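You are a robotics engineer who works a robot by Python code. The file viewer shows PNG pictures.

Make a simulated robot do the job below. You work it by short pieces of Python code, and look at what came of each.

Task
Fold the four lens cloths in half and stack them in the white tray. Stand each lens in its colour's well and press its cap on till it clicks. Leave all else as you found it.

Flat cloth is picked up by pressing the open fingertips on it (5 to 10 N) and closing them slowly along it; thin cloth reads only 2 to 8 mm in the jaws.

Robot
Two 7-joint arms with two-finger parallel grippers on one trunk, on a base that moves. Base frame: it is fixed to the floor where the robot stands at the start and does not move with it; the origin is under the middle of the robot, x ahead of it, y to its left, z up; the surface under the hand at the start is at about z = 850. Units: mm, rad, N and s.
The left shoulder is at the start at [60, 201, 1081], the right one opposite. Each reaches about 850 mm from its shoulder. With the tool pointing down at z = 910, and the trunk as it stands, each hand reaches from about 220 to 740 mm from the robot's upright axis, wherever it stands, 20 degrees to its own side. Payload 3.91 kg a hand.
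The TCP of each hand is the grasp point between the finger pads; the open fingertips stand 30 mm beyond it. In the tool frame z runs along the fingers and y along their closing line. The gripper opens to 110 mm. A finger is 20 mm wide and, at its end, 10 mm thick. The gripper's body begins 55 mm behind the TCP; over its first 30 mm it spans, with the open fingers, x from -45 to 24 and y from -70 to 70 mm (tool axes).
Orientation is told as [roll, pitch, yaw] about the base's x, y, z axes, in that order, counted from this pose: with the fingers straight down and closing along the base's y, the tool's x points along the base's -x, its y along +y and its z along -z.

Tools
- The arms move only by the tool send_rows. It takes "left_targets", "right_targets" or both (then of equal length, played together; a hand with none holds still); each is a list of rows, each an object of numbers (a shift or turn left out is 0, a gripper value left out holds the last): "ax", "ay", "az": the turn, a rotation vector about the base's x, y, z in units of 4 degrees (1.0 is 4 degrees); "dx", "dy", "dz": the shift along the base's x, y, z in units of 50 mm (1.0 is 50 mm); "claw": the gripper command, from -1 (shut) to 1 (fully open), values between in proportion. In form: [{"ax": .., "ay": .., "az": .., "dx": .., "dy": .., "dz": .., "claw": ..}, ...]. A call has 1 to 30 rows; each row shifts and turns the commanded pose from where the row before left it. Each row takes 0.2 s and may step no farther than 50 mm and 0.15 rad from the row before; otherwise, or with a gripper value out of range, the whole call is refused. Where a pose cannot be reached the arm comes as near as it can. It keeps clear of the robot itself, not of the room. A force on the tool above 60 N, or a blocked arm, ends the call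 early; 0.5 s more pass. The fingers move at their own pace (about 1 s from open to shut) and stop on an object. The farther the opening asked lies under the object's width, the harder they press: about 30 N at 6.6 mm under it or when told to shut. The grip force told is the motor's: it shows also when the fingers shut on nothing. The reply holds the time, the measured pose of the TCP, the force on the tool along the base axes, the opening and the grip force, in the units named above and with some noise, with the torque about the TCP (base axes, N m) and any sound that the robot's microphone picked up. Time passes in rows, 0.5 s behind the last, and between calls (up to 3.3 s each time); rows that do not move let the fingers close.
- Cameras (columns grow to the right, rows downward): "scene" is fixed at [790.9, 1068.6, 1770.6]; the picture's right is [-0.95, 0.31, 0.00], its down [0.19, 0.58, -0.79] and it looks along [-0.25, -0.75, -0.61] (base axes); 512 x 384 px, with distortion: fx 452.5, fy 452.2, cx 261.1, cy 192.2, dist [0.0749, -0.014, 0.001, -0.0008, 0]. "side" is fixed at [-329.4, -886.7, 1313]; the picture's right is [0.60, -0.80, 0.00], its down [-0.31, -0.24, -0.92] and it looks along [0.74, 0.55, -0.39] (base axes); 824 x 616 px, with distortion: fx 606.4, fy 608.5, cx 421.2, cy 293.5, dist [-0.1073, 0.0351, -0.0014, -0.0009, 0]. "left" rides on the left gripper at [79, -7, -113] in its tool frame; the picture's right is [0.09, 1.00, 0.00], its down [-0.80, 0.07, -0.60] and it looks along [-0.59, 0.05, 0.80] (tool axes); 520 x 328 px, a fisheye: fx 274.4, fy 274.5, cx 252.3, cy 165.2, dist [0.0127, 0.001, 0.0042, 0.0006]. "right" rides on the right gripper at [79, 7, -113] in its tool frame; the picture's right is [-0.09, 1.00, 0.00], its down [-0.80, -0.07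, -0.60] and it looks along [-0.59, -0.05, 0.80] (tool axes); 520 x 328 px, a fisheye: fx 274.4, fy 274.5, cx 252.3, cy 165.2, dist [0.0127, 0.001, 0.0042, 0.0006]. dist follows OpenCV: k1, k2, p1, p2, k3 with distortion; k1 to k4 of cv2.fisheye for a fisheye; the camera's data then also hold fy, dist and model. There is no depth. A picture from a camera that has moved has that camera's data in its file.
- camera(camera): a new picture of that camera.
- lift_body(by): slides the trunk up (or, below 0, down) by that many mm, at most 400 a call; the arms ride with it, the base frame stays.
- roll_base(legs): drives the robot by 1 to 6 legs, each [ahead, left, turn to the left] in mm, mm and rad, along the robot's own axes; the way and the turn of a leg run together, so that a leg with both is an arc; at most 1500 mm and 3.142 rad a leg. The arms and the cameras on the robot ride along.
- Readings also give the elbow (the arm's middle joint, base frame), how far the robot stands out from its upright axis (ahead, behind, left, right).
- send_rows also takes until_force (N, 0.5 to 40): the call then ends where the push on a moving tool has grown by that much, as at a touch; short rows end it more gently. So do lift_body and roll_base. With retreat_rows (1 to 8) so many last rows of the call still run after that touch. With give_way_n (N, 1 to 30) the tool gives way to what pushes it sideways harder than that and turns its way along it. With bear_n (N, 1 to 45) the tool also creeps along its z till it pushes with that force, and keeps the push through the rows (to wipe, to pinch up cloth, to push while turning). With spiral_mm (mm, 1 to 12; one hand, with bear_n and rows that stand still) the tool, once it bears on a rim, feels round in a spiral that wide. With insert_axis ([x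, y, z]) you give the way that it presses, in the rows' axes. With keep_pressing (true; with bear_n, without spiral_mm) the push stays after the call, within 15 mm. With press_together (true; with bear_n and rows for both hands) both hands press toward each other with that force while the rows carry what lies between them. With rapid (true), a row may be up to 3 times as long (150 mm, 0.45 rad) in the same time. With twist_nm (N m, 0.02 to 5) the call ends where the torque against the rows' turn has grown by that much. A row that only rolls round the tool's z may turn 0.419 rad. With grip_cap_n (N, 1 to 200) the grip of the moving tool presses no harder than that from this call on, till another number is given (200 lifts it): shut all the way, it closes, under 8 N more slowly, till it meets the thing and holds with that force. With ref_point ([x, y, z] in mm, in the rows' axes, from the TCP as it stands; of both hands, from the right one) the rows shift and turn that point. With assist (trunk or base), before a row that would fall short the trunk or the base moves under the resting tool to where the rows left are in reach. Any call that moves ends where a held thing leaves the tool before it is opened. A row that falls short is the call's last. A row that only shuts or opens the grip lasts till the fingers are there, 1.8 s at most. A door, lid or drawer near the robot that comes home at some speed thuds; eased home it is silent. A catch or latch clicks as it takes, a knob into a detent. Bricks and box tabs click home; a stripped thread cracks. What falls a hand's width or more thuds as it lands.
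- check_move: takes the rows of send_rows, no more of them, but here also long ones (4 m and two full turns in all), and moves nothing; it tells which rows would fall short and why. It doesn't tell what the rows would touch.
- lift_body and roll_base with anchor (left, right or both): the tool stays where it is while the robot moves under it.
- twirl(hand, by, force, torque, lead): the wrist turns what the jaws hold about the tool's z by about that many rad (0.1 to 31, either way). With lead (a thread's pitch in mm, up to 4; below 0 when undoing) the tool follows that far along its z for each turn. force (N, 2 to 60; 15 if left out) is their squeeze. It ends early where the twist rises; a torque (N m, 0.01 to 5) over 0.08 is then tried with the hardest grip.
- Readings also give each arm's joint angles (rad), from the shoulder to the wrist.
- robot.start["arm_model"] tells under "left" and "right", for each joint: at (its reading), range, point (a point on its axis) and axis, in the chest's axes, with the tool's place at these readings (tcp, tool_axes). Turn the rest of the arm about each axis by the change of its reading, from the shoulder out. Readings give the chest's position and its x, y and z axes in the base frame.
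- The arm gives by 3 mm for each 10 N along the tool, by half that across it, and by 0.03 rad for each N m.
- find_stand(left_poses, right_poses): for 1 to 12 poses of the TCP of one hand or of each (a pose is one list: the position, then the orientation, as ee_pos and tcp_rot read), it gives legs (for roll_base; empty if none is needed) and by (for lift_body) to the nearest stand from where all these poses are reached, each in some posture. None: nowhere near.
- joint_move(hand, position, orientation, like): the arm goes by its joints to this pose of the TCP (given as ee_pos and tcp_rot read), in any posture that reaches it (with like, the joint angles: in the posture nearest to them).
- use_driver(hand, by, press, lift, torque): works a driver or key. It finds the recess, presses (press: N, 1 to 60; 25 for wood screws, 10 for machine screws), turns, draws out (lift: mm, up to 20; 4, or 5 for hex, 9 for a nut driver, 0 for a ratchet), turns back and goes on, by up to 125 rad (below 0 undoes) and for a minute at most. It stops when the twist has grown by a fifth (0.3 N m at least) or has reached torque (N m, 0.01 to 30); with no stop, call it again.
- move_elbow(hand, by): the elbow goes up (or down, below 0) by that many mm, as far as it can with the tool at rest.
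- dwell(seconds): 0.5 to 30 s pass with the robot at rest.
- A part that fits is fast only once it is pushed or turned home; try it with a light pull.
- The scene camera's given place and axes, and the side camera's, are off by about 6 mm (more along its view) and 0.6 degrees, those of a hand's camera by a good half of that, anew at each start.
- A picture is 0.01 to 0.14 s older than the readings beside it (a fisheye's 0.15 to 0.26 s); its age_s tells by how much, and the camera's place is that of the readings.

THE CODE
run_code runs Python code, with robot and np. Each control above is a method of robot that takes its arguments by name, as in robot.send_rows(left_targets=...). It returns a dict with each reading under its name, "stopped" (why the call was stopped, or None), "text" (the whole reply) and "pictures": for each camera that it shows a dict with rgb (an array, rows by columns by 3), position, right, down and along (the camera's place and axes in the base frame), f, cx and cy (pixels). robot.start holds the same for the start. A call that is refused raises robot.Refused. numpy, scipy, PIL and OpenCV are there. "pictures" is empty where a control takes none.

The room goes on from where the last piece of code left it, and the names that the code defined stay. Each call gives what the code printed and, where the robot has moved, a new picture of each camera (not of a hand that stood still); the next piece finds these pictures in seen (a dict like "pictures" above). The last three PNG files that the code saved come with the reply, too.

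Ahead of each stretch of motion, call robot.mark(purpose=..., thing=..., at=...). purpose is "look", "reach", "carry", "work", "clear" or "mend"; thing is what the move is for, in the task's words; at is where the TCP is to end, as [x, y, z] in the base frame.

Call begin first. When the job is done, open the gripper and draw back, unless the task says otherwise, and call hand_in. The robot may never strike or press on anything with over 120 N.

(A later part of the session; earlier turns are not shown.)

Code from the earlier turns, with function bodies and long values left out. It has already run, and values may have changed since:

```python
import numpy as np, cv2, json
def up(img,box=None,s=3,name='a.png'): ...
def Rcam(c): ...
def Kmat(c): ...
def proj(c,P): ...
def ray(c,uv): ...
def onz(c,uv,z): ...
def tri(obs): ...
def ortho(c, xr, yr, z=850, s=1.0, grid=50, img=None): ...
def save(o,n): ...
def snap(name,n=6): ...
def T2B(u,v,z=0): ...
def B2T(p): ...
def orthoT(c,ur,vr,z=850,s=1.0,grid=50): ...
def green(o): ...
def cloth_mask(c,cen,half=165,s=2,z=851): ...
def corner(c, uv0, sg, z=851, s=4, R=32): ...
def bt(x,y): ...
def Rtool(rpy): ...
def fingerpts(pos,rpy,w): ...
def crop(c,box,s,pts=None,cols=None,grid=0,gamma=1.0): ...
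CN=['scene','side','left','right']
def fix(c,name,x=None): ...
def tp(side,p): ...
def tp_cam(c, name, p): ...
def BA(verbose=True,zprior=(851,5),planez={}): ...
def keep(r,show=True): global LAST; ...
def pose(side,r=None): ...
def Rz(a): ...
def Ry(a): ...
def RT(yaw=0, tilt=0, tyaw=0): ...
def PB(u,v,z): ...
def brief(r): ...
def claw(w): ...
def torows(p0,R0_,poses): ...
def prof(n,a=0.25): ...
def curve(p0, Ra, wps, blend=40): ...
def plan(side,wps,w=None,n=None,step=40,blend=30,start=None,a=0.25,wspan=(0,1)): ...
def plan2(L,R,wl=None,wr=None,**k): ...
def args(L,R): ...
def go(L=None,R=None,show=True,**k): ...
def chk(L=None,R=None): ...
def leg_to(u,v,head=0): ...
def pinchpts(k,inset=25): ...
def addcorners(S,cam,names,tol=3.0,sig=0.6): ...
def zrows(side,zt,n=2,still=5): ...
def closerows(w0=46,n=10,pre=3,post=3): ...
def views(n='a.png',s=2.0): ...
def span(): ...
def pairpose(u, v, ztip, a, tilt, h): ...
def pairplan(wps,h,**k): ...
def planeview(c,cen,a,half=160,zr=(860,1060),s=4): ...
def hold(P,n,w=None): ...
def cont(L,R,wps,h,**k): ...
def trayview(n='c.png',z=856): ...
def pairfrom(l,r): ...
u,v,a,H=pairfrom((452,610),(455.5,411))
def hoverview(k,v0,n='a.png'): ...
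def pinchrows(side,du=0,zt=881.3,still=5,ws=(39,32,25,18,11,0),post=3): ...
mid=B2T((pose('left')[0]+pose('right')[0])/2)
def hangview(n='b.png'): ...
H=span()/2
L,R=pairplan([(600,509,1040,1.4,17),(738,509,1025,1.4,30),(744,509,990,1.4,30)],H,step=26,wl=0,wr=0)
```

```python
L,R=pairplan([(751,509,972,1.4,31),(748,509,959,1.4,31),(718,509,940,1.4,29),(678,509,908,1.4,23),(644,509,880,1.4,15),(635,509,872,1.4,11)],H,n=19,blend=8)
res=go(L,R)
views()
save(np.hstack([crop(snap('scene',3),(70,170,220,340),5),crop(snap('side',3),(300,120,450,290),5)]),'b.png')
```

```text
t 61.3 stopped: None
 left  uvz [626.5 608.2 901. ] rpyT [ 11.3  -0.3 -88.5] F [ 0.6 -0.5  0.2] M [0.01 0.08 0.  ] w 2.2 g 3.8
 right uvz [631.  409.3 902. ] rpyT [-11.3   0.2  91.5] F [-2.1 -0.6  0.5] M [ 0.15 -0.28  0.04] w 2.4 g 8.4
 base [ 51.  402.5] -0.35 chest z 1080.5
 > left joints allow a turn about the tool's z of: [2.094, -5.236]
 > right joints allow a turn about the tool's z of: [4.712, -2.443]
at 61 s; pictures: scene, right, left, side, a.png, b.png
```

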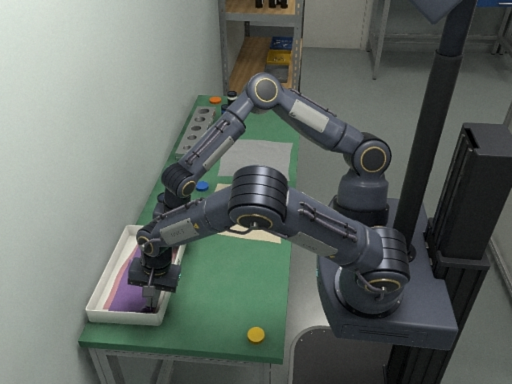

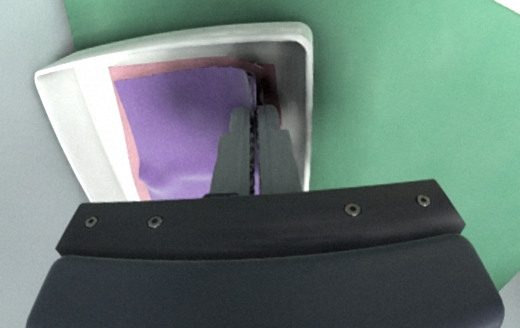

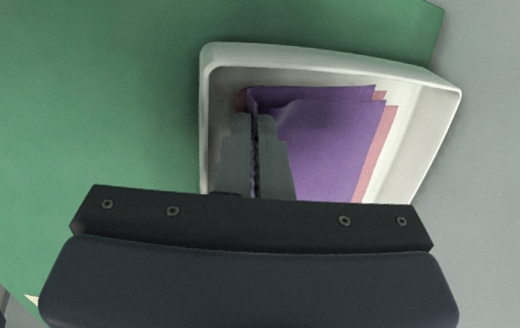

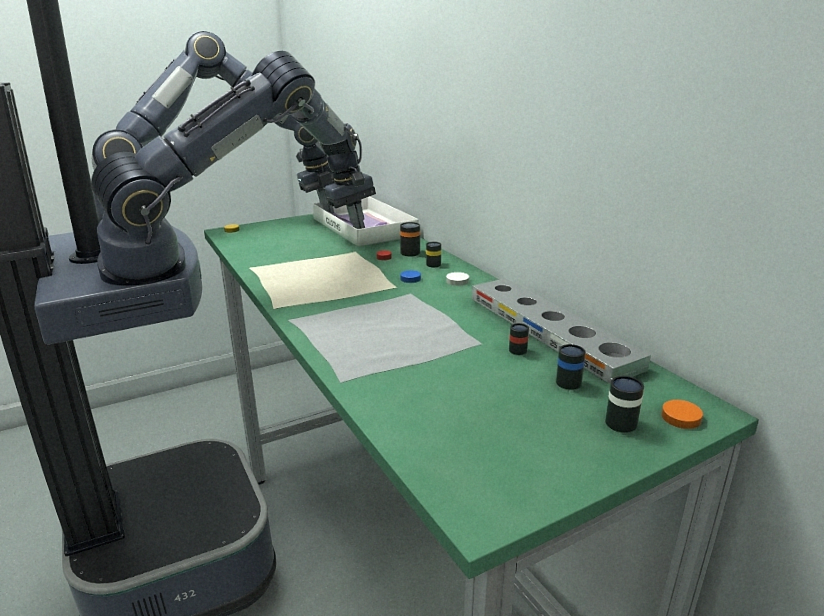

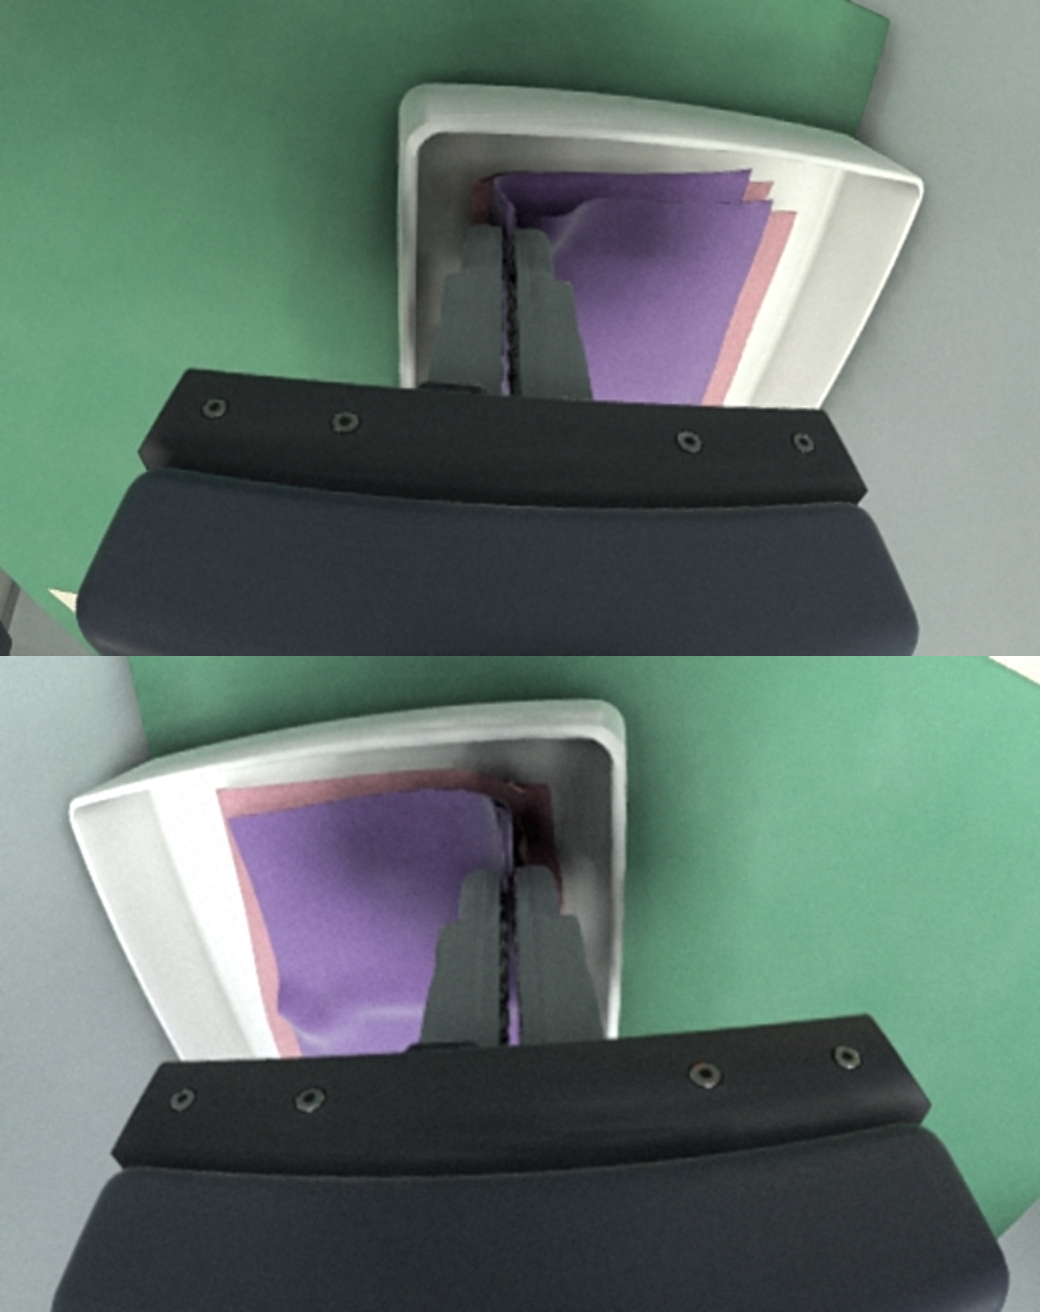

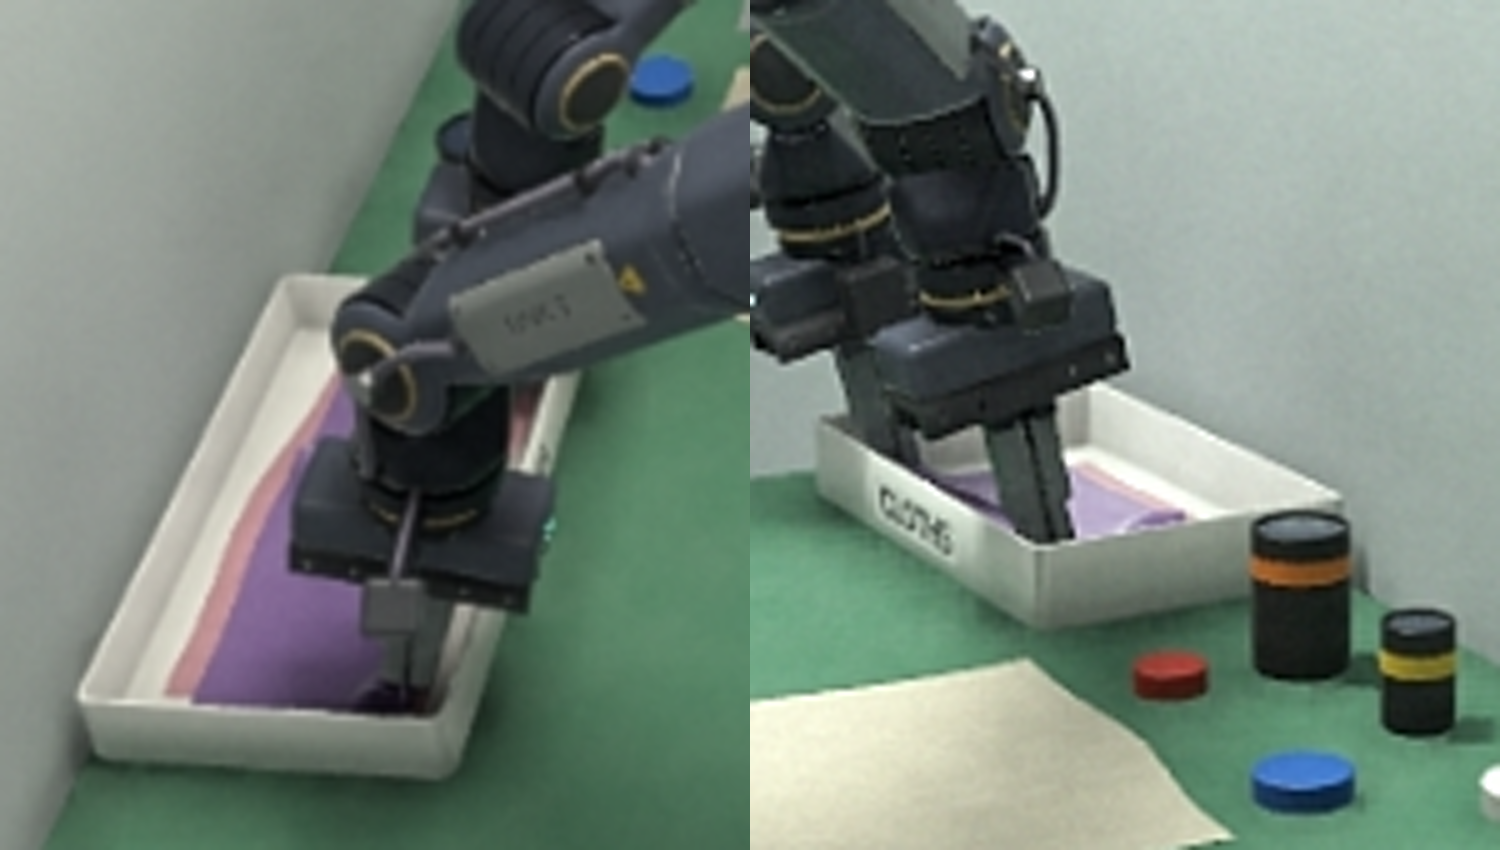

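```python
robot.mark(purpose='clear',thing='purple lens cloth',at=pairpose(620,505,950,1.4,4,H)[1][0].tolist())
L=hold([[*pose('left'),12]],3);R=hold([[*pose('right'),12]],3)
L,R=cont(L,R,[(634,509,900,1.4,9),(620,505,950,1.4,4)],H,n=7)
res=go(L,R)
views();trayview(z=858)
```

```text
t 68.7 stopped: None
 left  uvz [614.9 604.4 980.7] rpyT [  3.9   0.1 -88.5] F [ 0.5 -0.1  0. ] M [0.02 0.06 0.  ] w 12.2 g 0.0
 right uvz [620.8 405.2 980.5] rpyT [-3.9 -0.1 91.3] F [-2.2 -0.8  0.2] M [ 0.1  -0.3   0.01] w 11.6 g 0.1
 base [ 51.  402.5] -0.35 chest z 1080.5
 > left joints allow a turn about the tool's z of: [2.094, -5.061]
 > right joints allow a turn about the tool's z of: [4.712, -2.269]
at 69 s; pictures: scene, right, left, side, a.png, c.png
```

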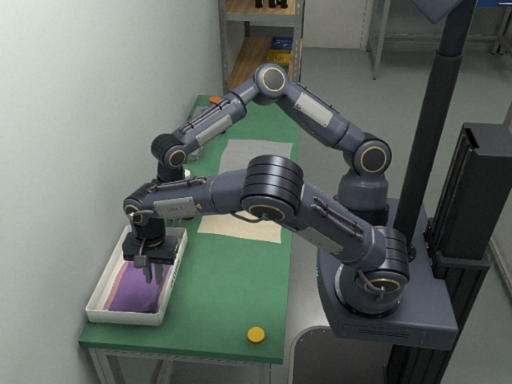

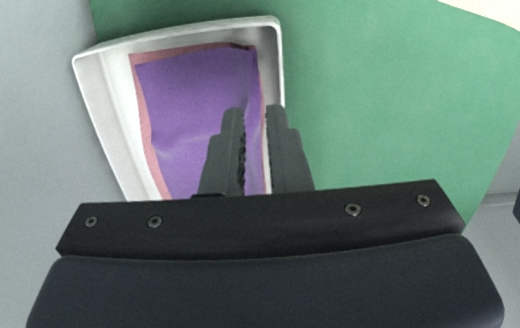

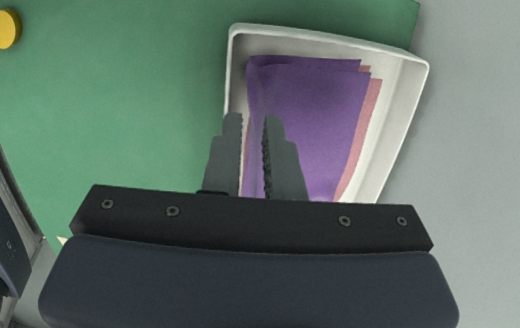

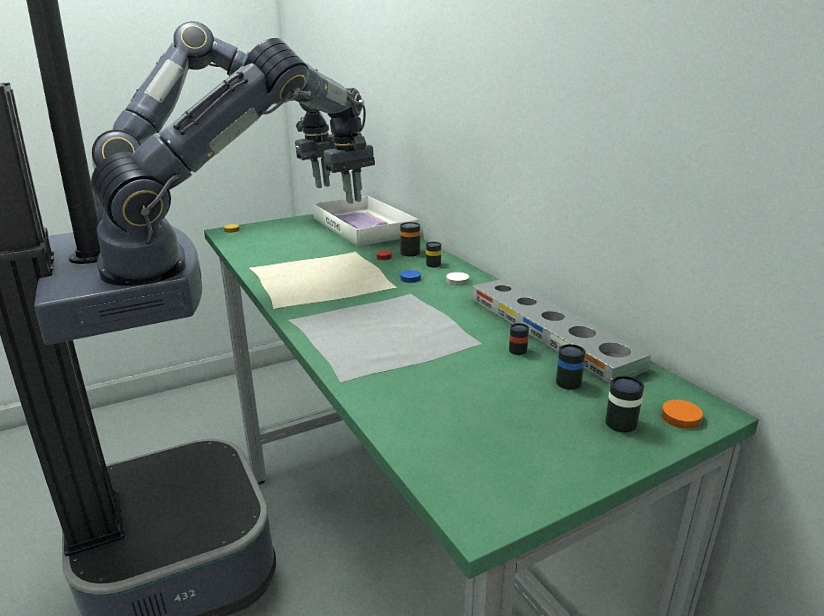

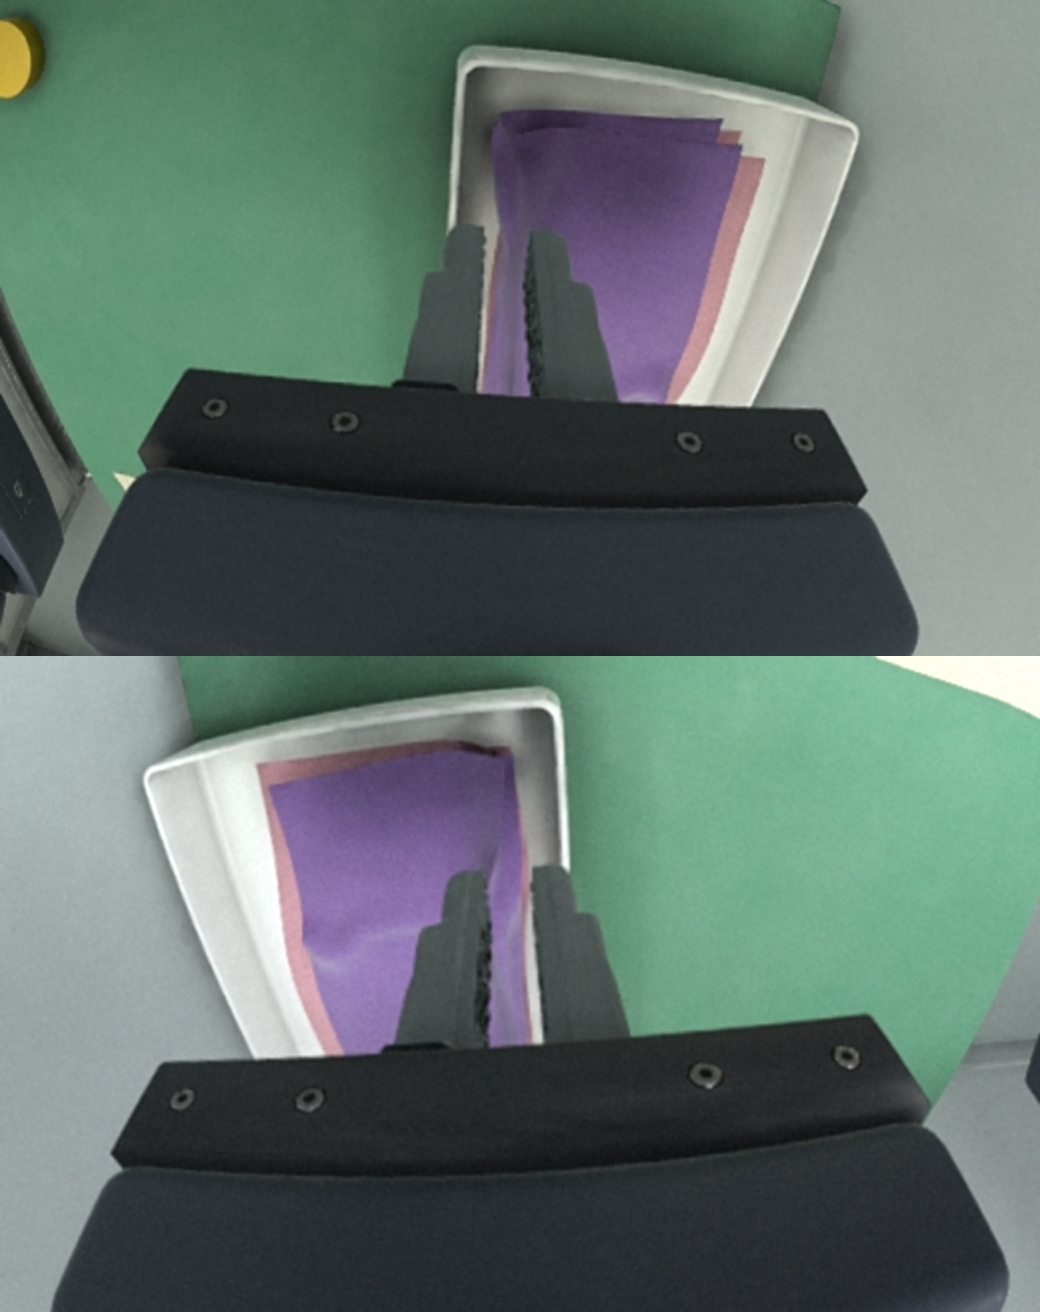

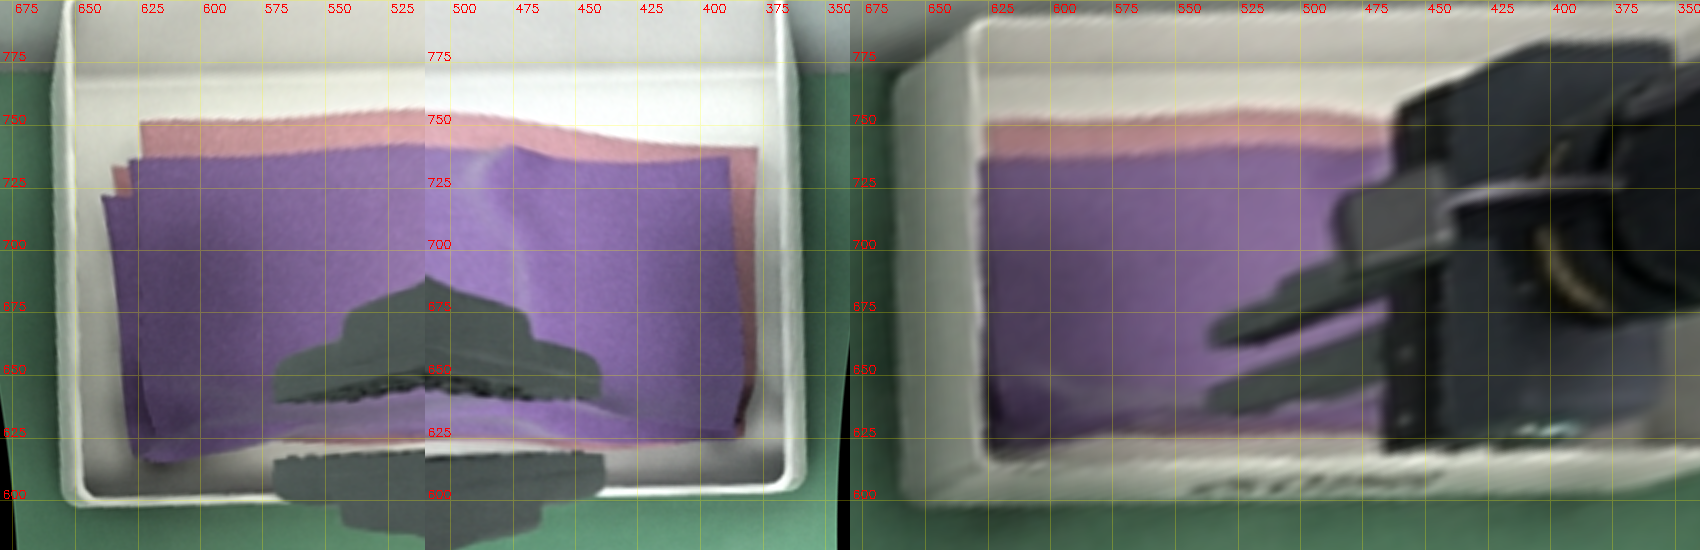

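```python
l,r,a=pinchpts('c');print(l,r,a)
u,v,a,H=pairfrom(l+[4,0],r+[1.0,0])
L,R=pairplan([(540,400,955,0,0),(u+3,v+10,915,a,0),(u,v,885,a,0),(u,v,857,a,0)],H,wl=46,wr=46,step=34)
robot.mark(purpose='reach',thing='cream lens cloth',at=pairpose(u,v,851,a,0,H)[1][0].tolist())
chk(L,R)
res=go(L,R)
S8,o=hoverview('c',212)
```

```text
[458.90832793 310.72193121] [445.40274295 112.92251089] -3.906047109861605
every row is in reach
t 72.8 stopped: None
 left  uvz [463.7 310.1 886.1] rpyT [  0.2   0.1 -94.6] F [ 0.6 -0.2  0.2] M [0.02 0.08 0.01] w 46.2 g 0.0
 right uvz [446.1 112.9 886.5] rpyT [-0.1 -0.2 85.2] F [-2.  -1.   0.2] M [ 0.12 -0.27  0.01] w 45.6 g 0.0
 base [ 51.  402.5] -0.35 chest z 1081.3
 > left joints allow a turn about the tool's z of: [2.793, -4.712]
 > right joints allow a turn about the tool's z of: [5.585, -2.269]
FL [585.5 326.4] [586.5 325.8 850.5]
NL [334.9 345.4] [334.7 345.6 850.5]
FR [567.9  78.9] [569.5  77.4 850.5]
NR [318.2  99.3] [317.9  98.5 850.6]
at 73 s; pictures: scene, right, left, side, a.png
```

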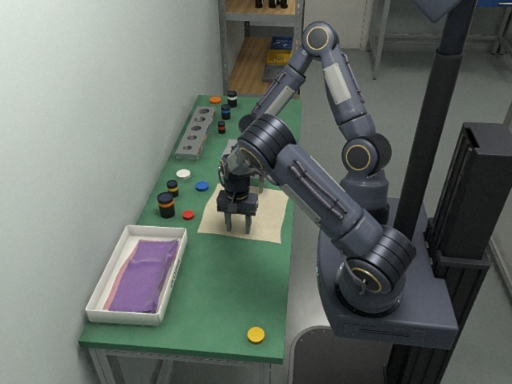

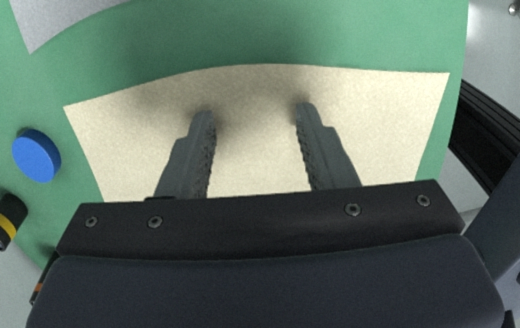

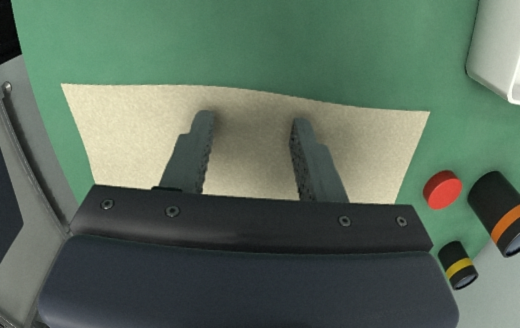

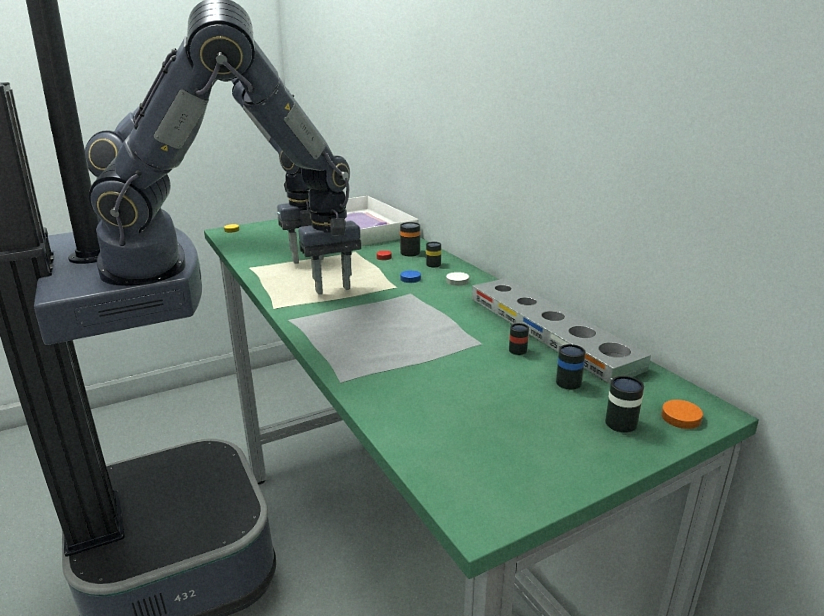

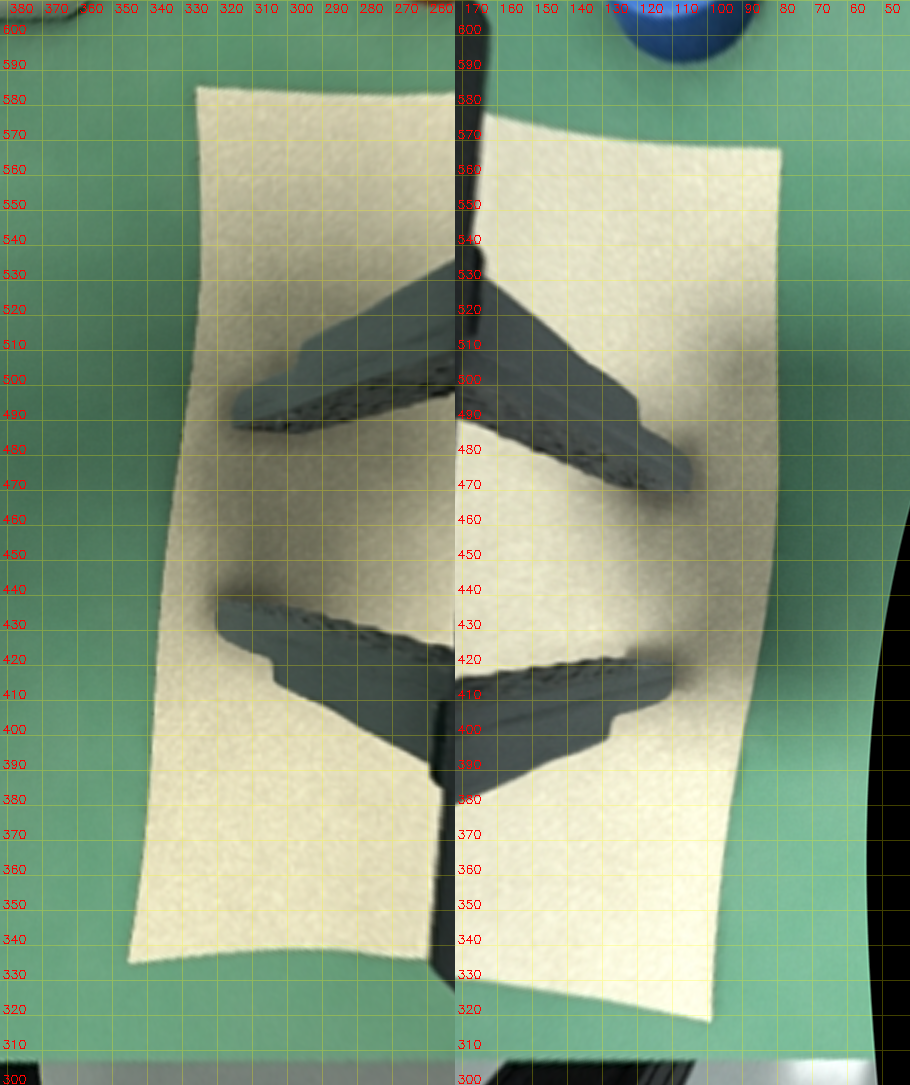

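```python
def pinchrows(side,du=0,dv=0,zt=881.3,still=3,ws=(39,32,25,18,11,0),post=1):
    d=(PB(du,dv,0)+[0,0,0])/50;dz=(zt-pose(side)[0][2])/50
    return [dict(dx=float(d[0]),dy=float(d[1]),dz=float(dz*0.3)),dict(dz=float(dz*0.7))]+[dict(dz=0.0) for i in range(still)]+[dict(claw=claw(w)) for w in ws]+[dict(claw=-1.0) for i in range(post)]
robot.mark(purpose='work',thing='cream lens cloth',at=pairpose(u,v,851,a,0,H)[1][0].tolist())
res=keep(robot.send_rows(left_targets=pinchrows('left',-0.5,-6,still=4),right_targets=pinchrows('right',0,0,still=4),bear_n=7))
S9,o=hoverview('c',212)
views('b.png')
```

```text
t 82.4 stopped: None
 left  uvz [463.1 303.8 881.8] rpyT [  0.    0.4 -94.7] F [-0.8  0.4  7.3] M [0.03 0.17 0.01] w 2.2 g 14.4
 right uvz [446.9 113.5 881. ] rpyT [ 0.   0.1 85.4] F [-3.1 -1.1  7.7] M [ 0.1  -0.26  0.02] w 2.7 g 7.4
 base [ 51.  402.5] -0.35 chest z 1081.3
 > left joints allow a turn about the tool's z of: [2.793, -4.712]
 > right joints allow a turn about the tool's z of: [5.585, -2.269]
FL [564.1 327.6] [586.5 325.8 850.5]
NL [307.6 388.1] [334.7 345.6 850.5]
FR [547.  80.] [569.5  77.4 850.5]
NR [271.1 120.5] [317.9  98.5 850.6]
at 82 s; pictures: scene, right, left, side, a.png, b.png
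```

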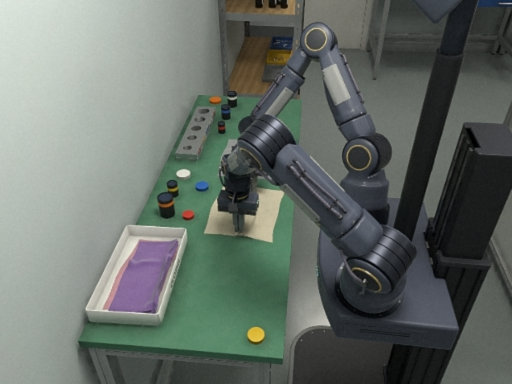

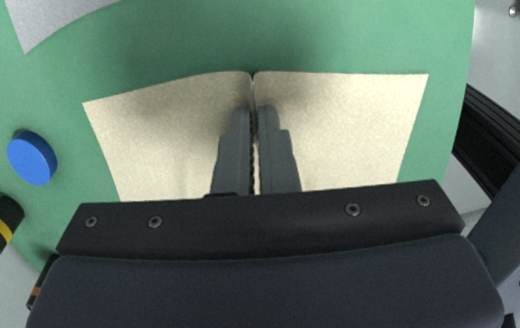

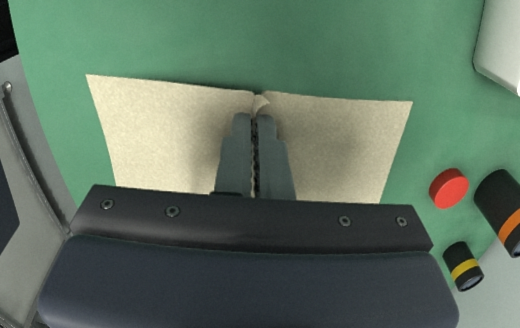

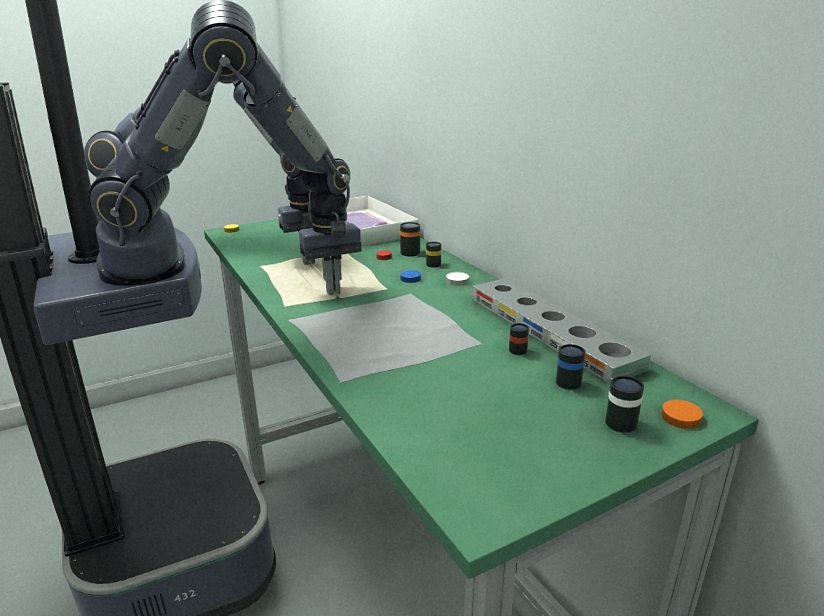

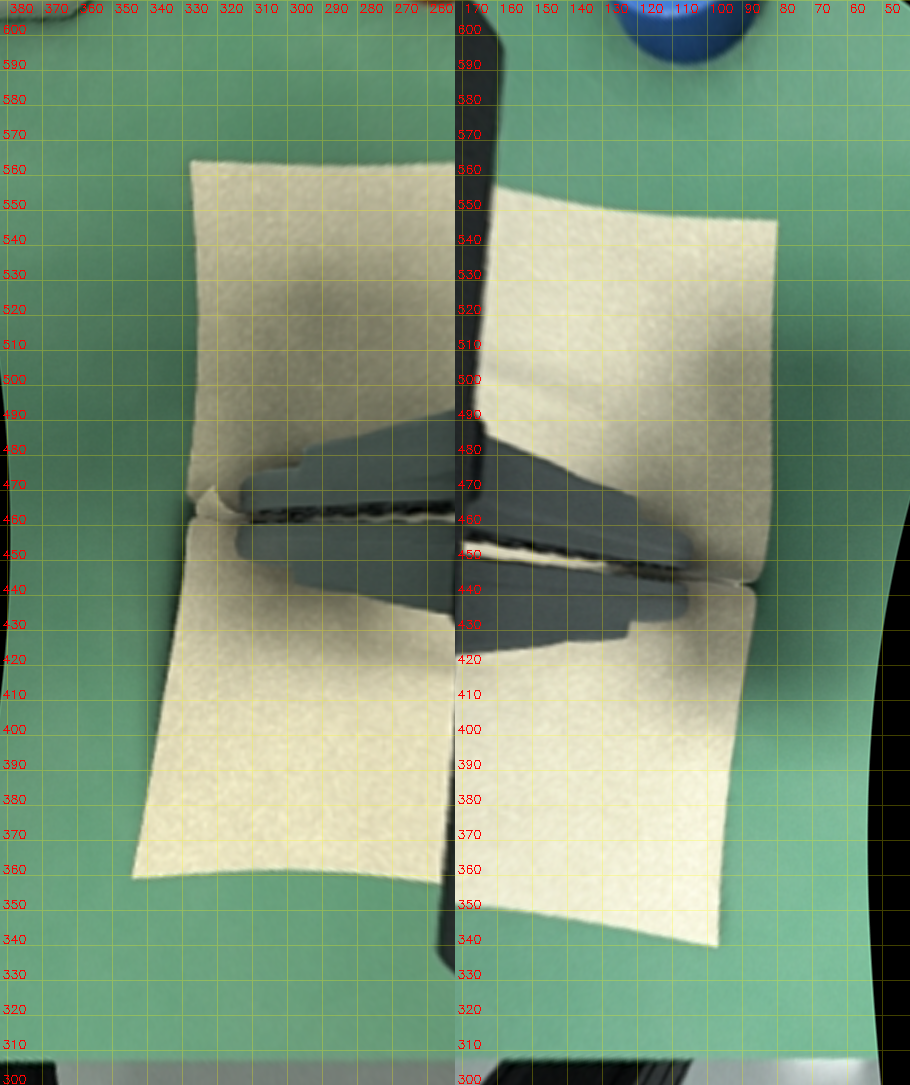

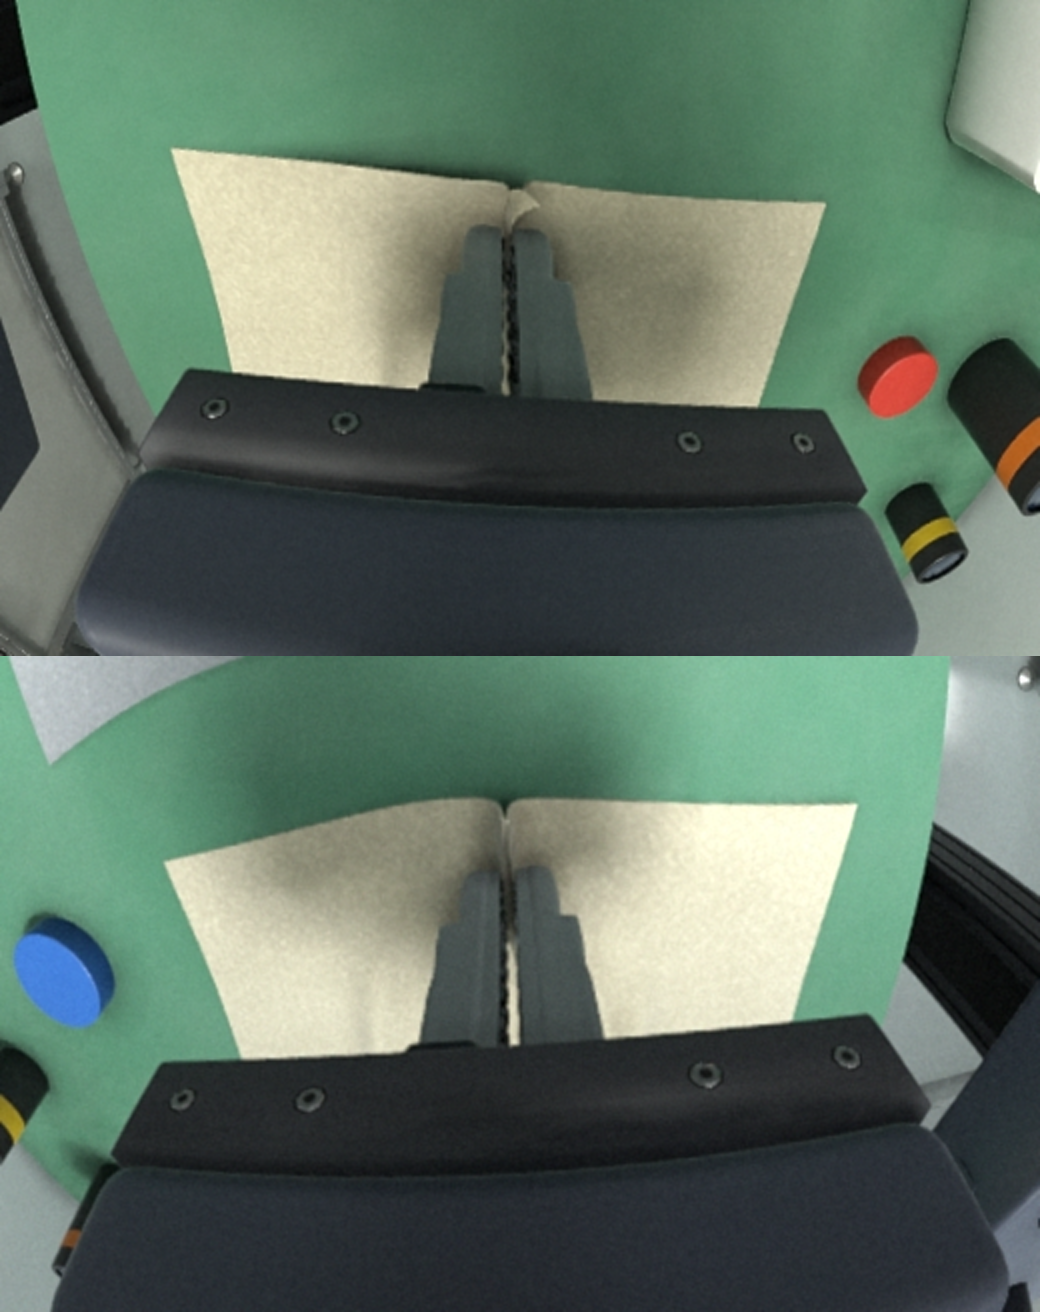

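```python
H=span()/2+0.7;mid=B2T((pose('left')[0]+pose('right')[0])/2)
L,R=pairplan([(mid[0],mid[1],975,a,0),(470,290,1040,-1,3),(540,440,1045,1.4,10),(650,509,1045,1.4,23),(740,509,1025,1.4,30),(746,509,992,1.4,30)],H,n=30,blend=30,a=0.2)
robot.mark(purpose='carry',thing='cream lens cloth',at=pairpose(640,509,876,1.4,10,H)[1][0].tolist())
print(max(np.linalg.norm(L[i+1][0]-L[i][0]) for i in range(len(L)-1)));chk(L,R)
res=go(L,R)
views()
save(np.hstack([crop(snap('scene',3),(70,170,220,340),5),crop(snap('side',3),(300,120,450,290),5)]),'b.png')
```

```text
25.632745687344183
every row is in reach
t 88.9 stopped: None
 left  uvz [ 729.2  606.9 1014.9] rpyT [ 29.8  -0.2 -89.2] F [ 0.8 -2.2  0.5] M [-0.    0.13  0.  ] w 2.2 g 14.4
 right uvz [ 732.9  414.1 1015.1] rpyT [-29.9  -0.1  91.5] F [-1.9  1.   0.7] M [ 0.12 -0.15  0.09] w 2.4 g 7.2
 base [ 51.  402.5] -0.35 chest z 1080.8
 > left joints allow a turn about the tool's z of: [2.094, -5.061]
 > right joints allow a turn about the tool's z of: [4.538, -2.269]
at 90 s; pictures: scene, right, left, side, a.png, b.png
```

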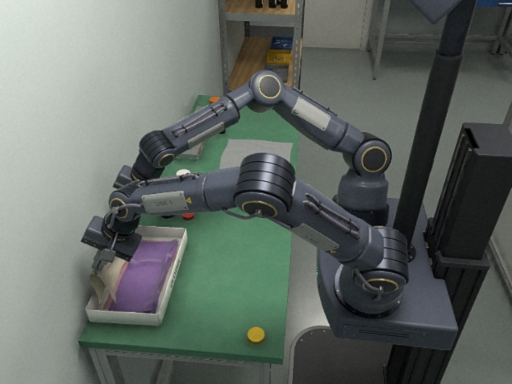

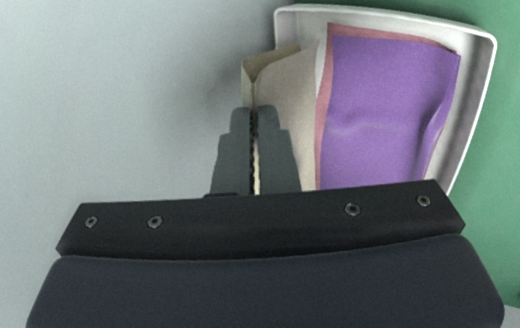

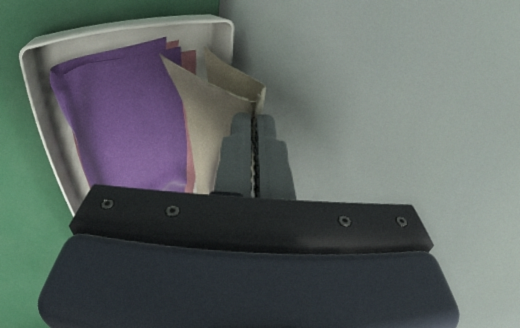

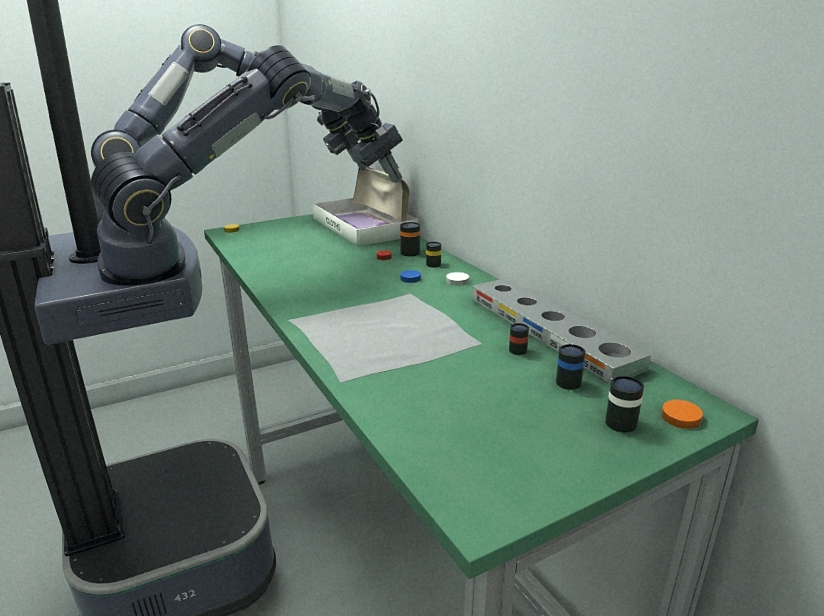

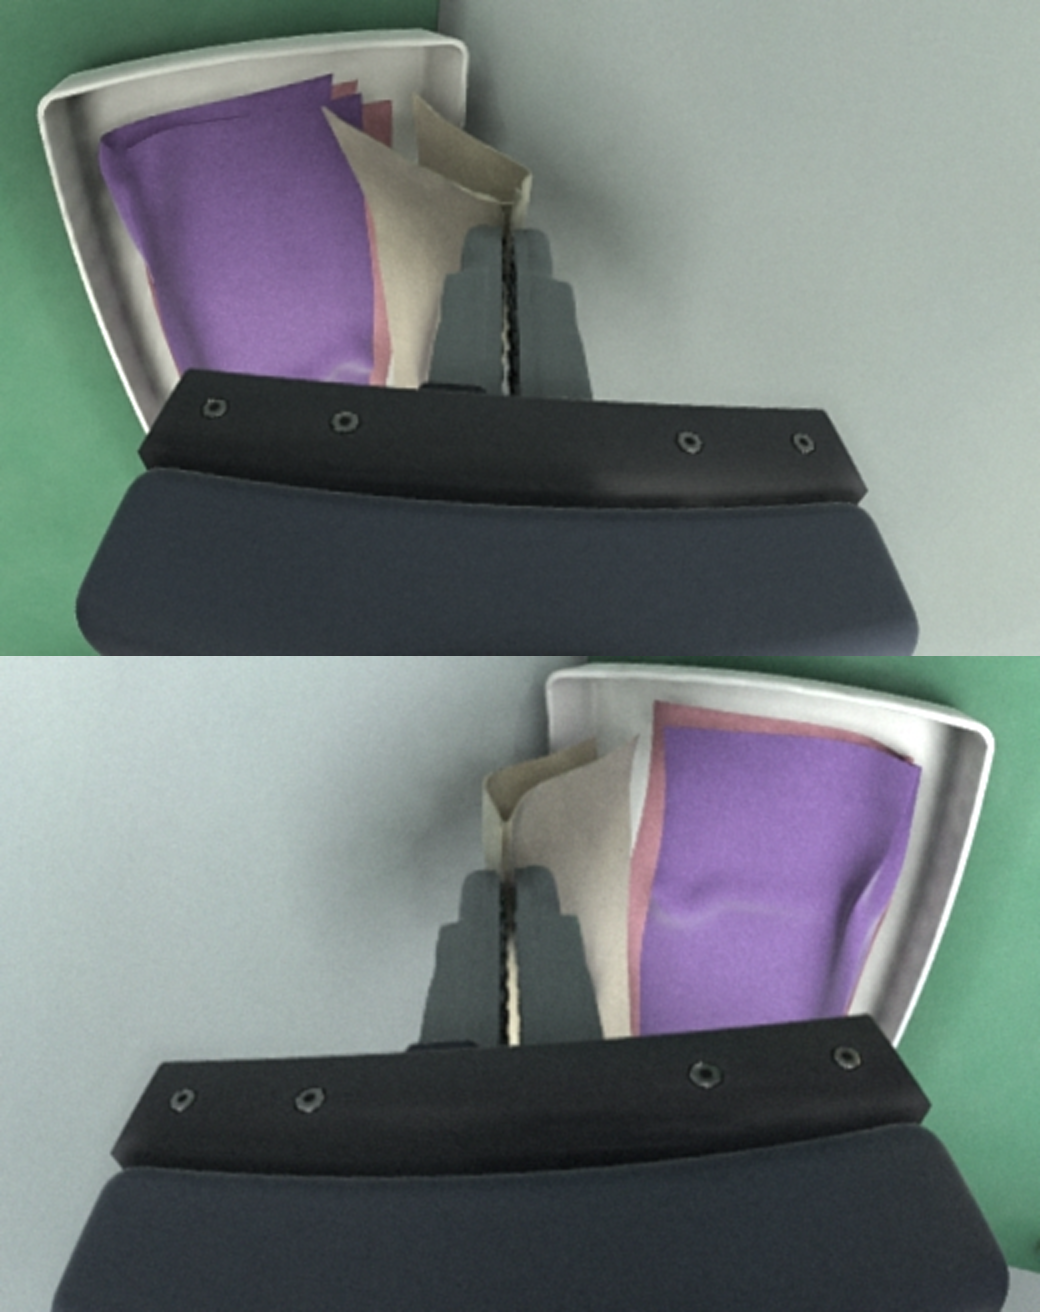

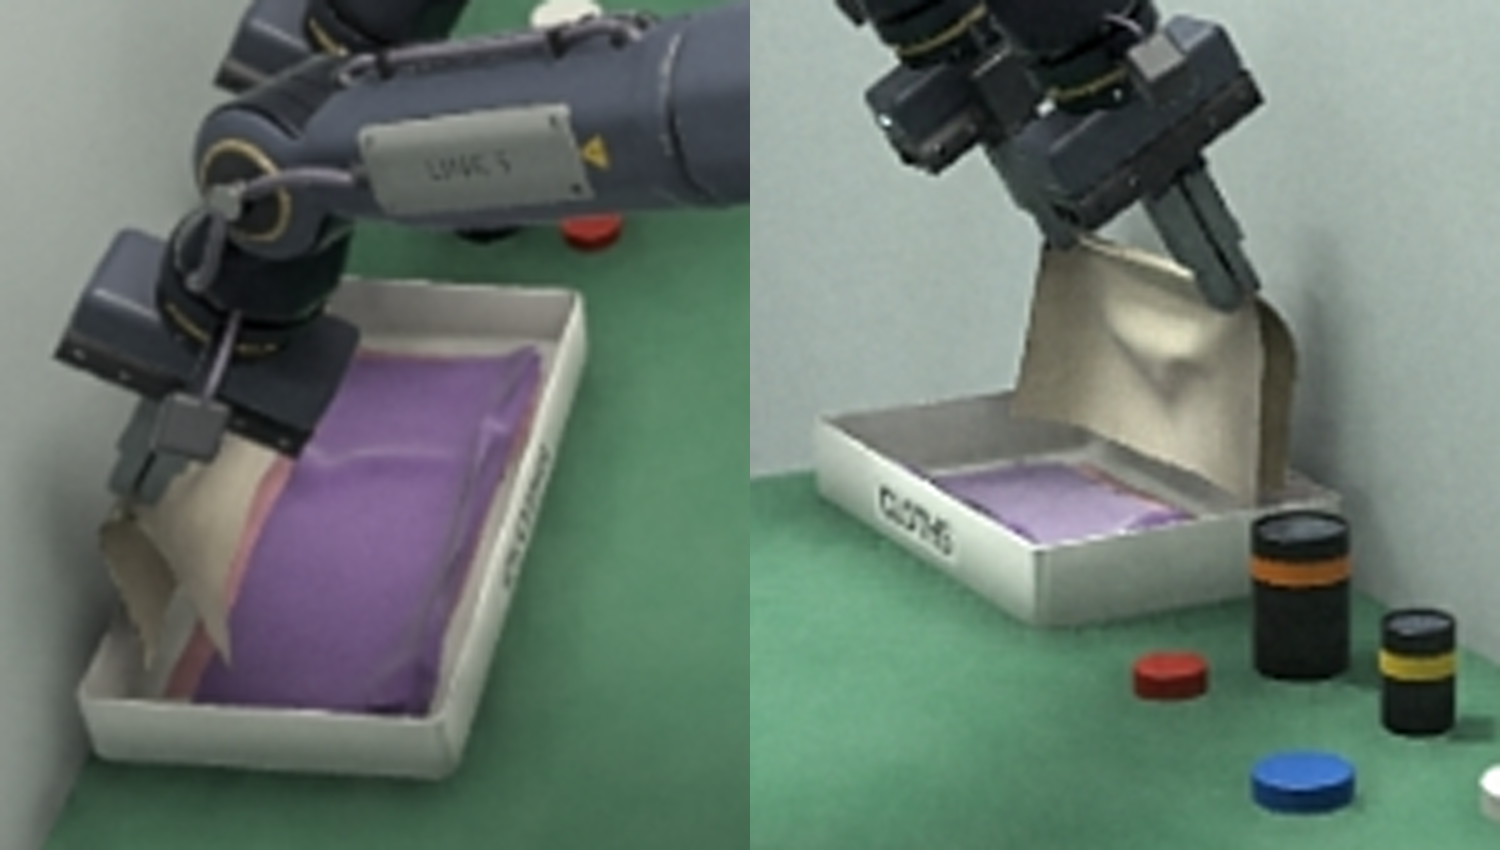

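```python
S10={k:snap(k,3) for k in CN};c={k:fix(S10[k],k) for k in CN}
print('near-left',B2T(tri([(c['left'],(160.5,52.5)),(c['scene'],(70+229/5-.4,170+668/5-.4)),(c['side'],(300+(1010-750)/5-.4,120+413/5-.4))])[0]).round(1))
print('far-left',B2T(tri([(c['left'],(207,46.5)),(c['scene'],(70+148/5-.4,170+672/5-.4))])[0]).round(1))
for z in (875,885,895): print('right corners',z,B2T(onz(c['right'],[(319,39),(298,41)],z)).round(0))
save(crop(c['left'],(10,10,310,200),5,gamma=0.8),'a.png')
save(crop(c['right'],(220,0,510,200),5,gamma=0.9),'b.png')
```

```text
near-left [711.3 630.9 887.2]
far-left [750.8 634.6 887.8]
right corners 875 [[746. 391. 875.]
 [765. 394. 875.]]
right corners 885 [[743. 389. 885.]
 [761. 392. 885.]]
right corners 895 [[740. 387. 895.]
 [757. 390. 895.]]
at 90 s; pictures: a.png, b.png
```

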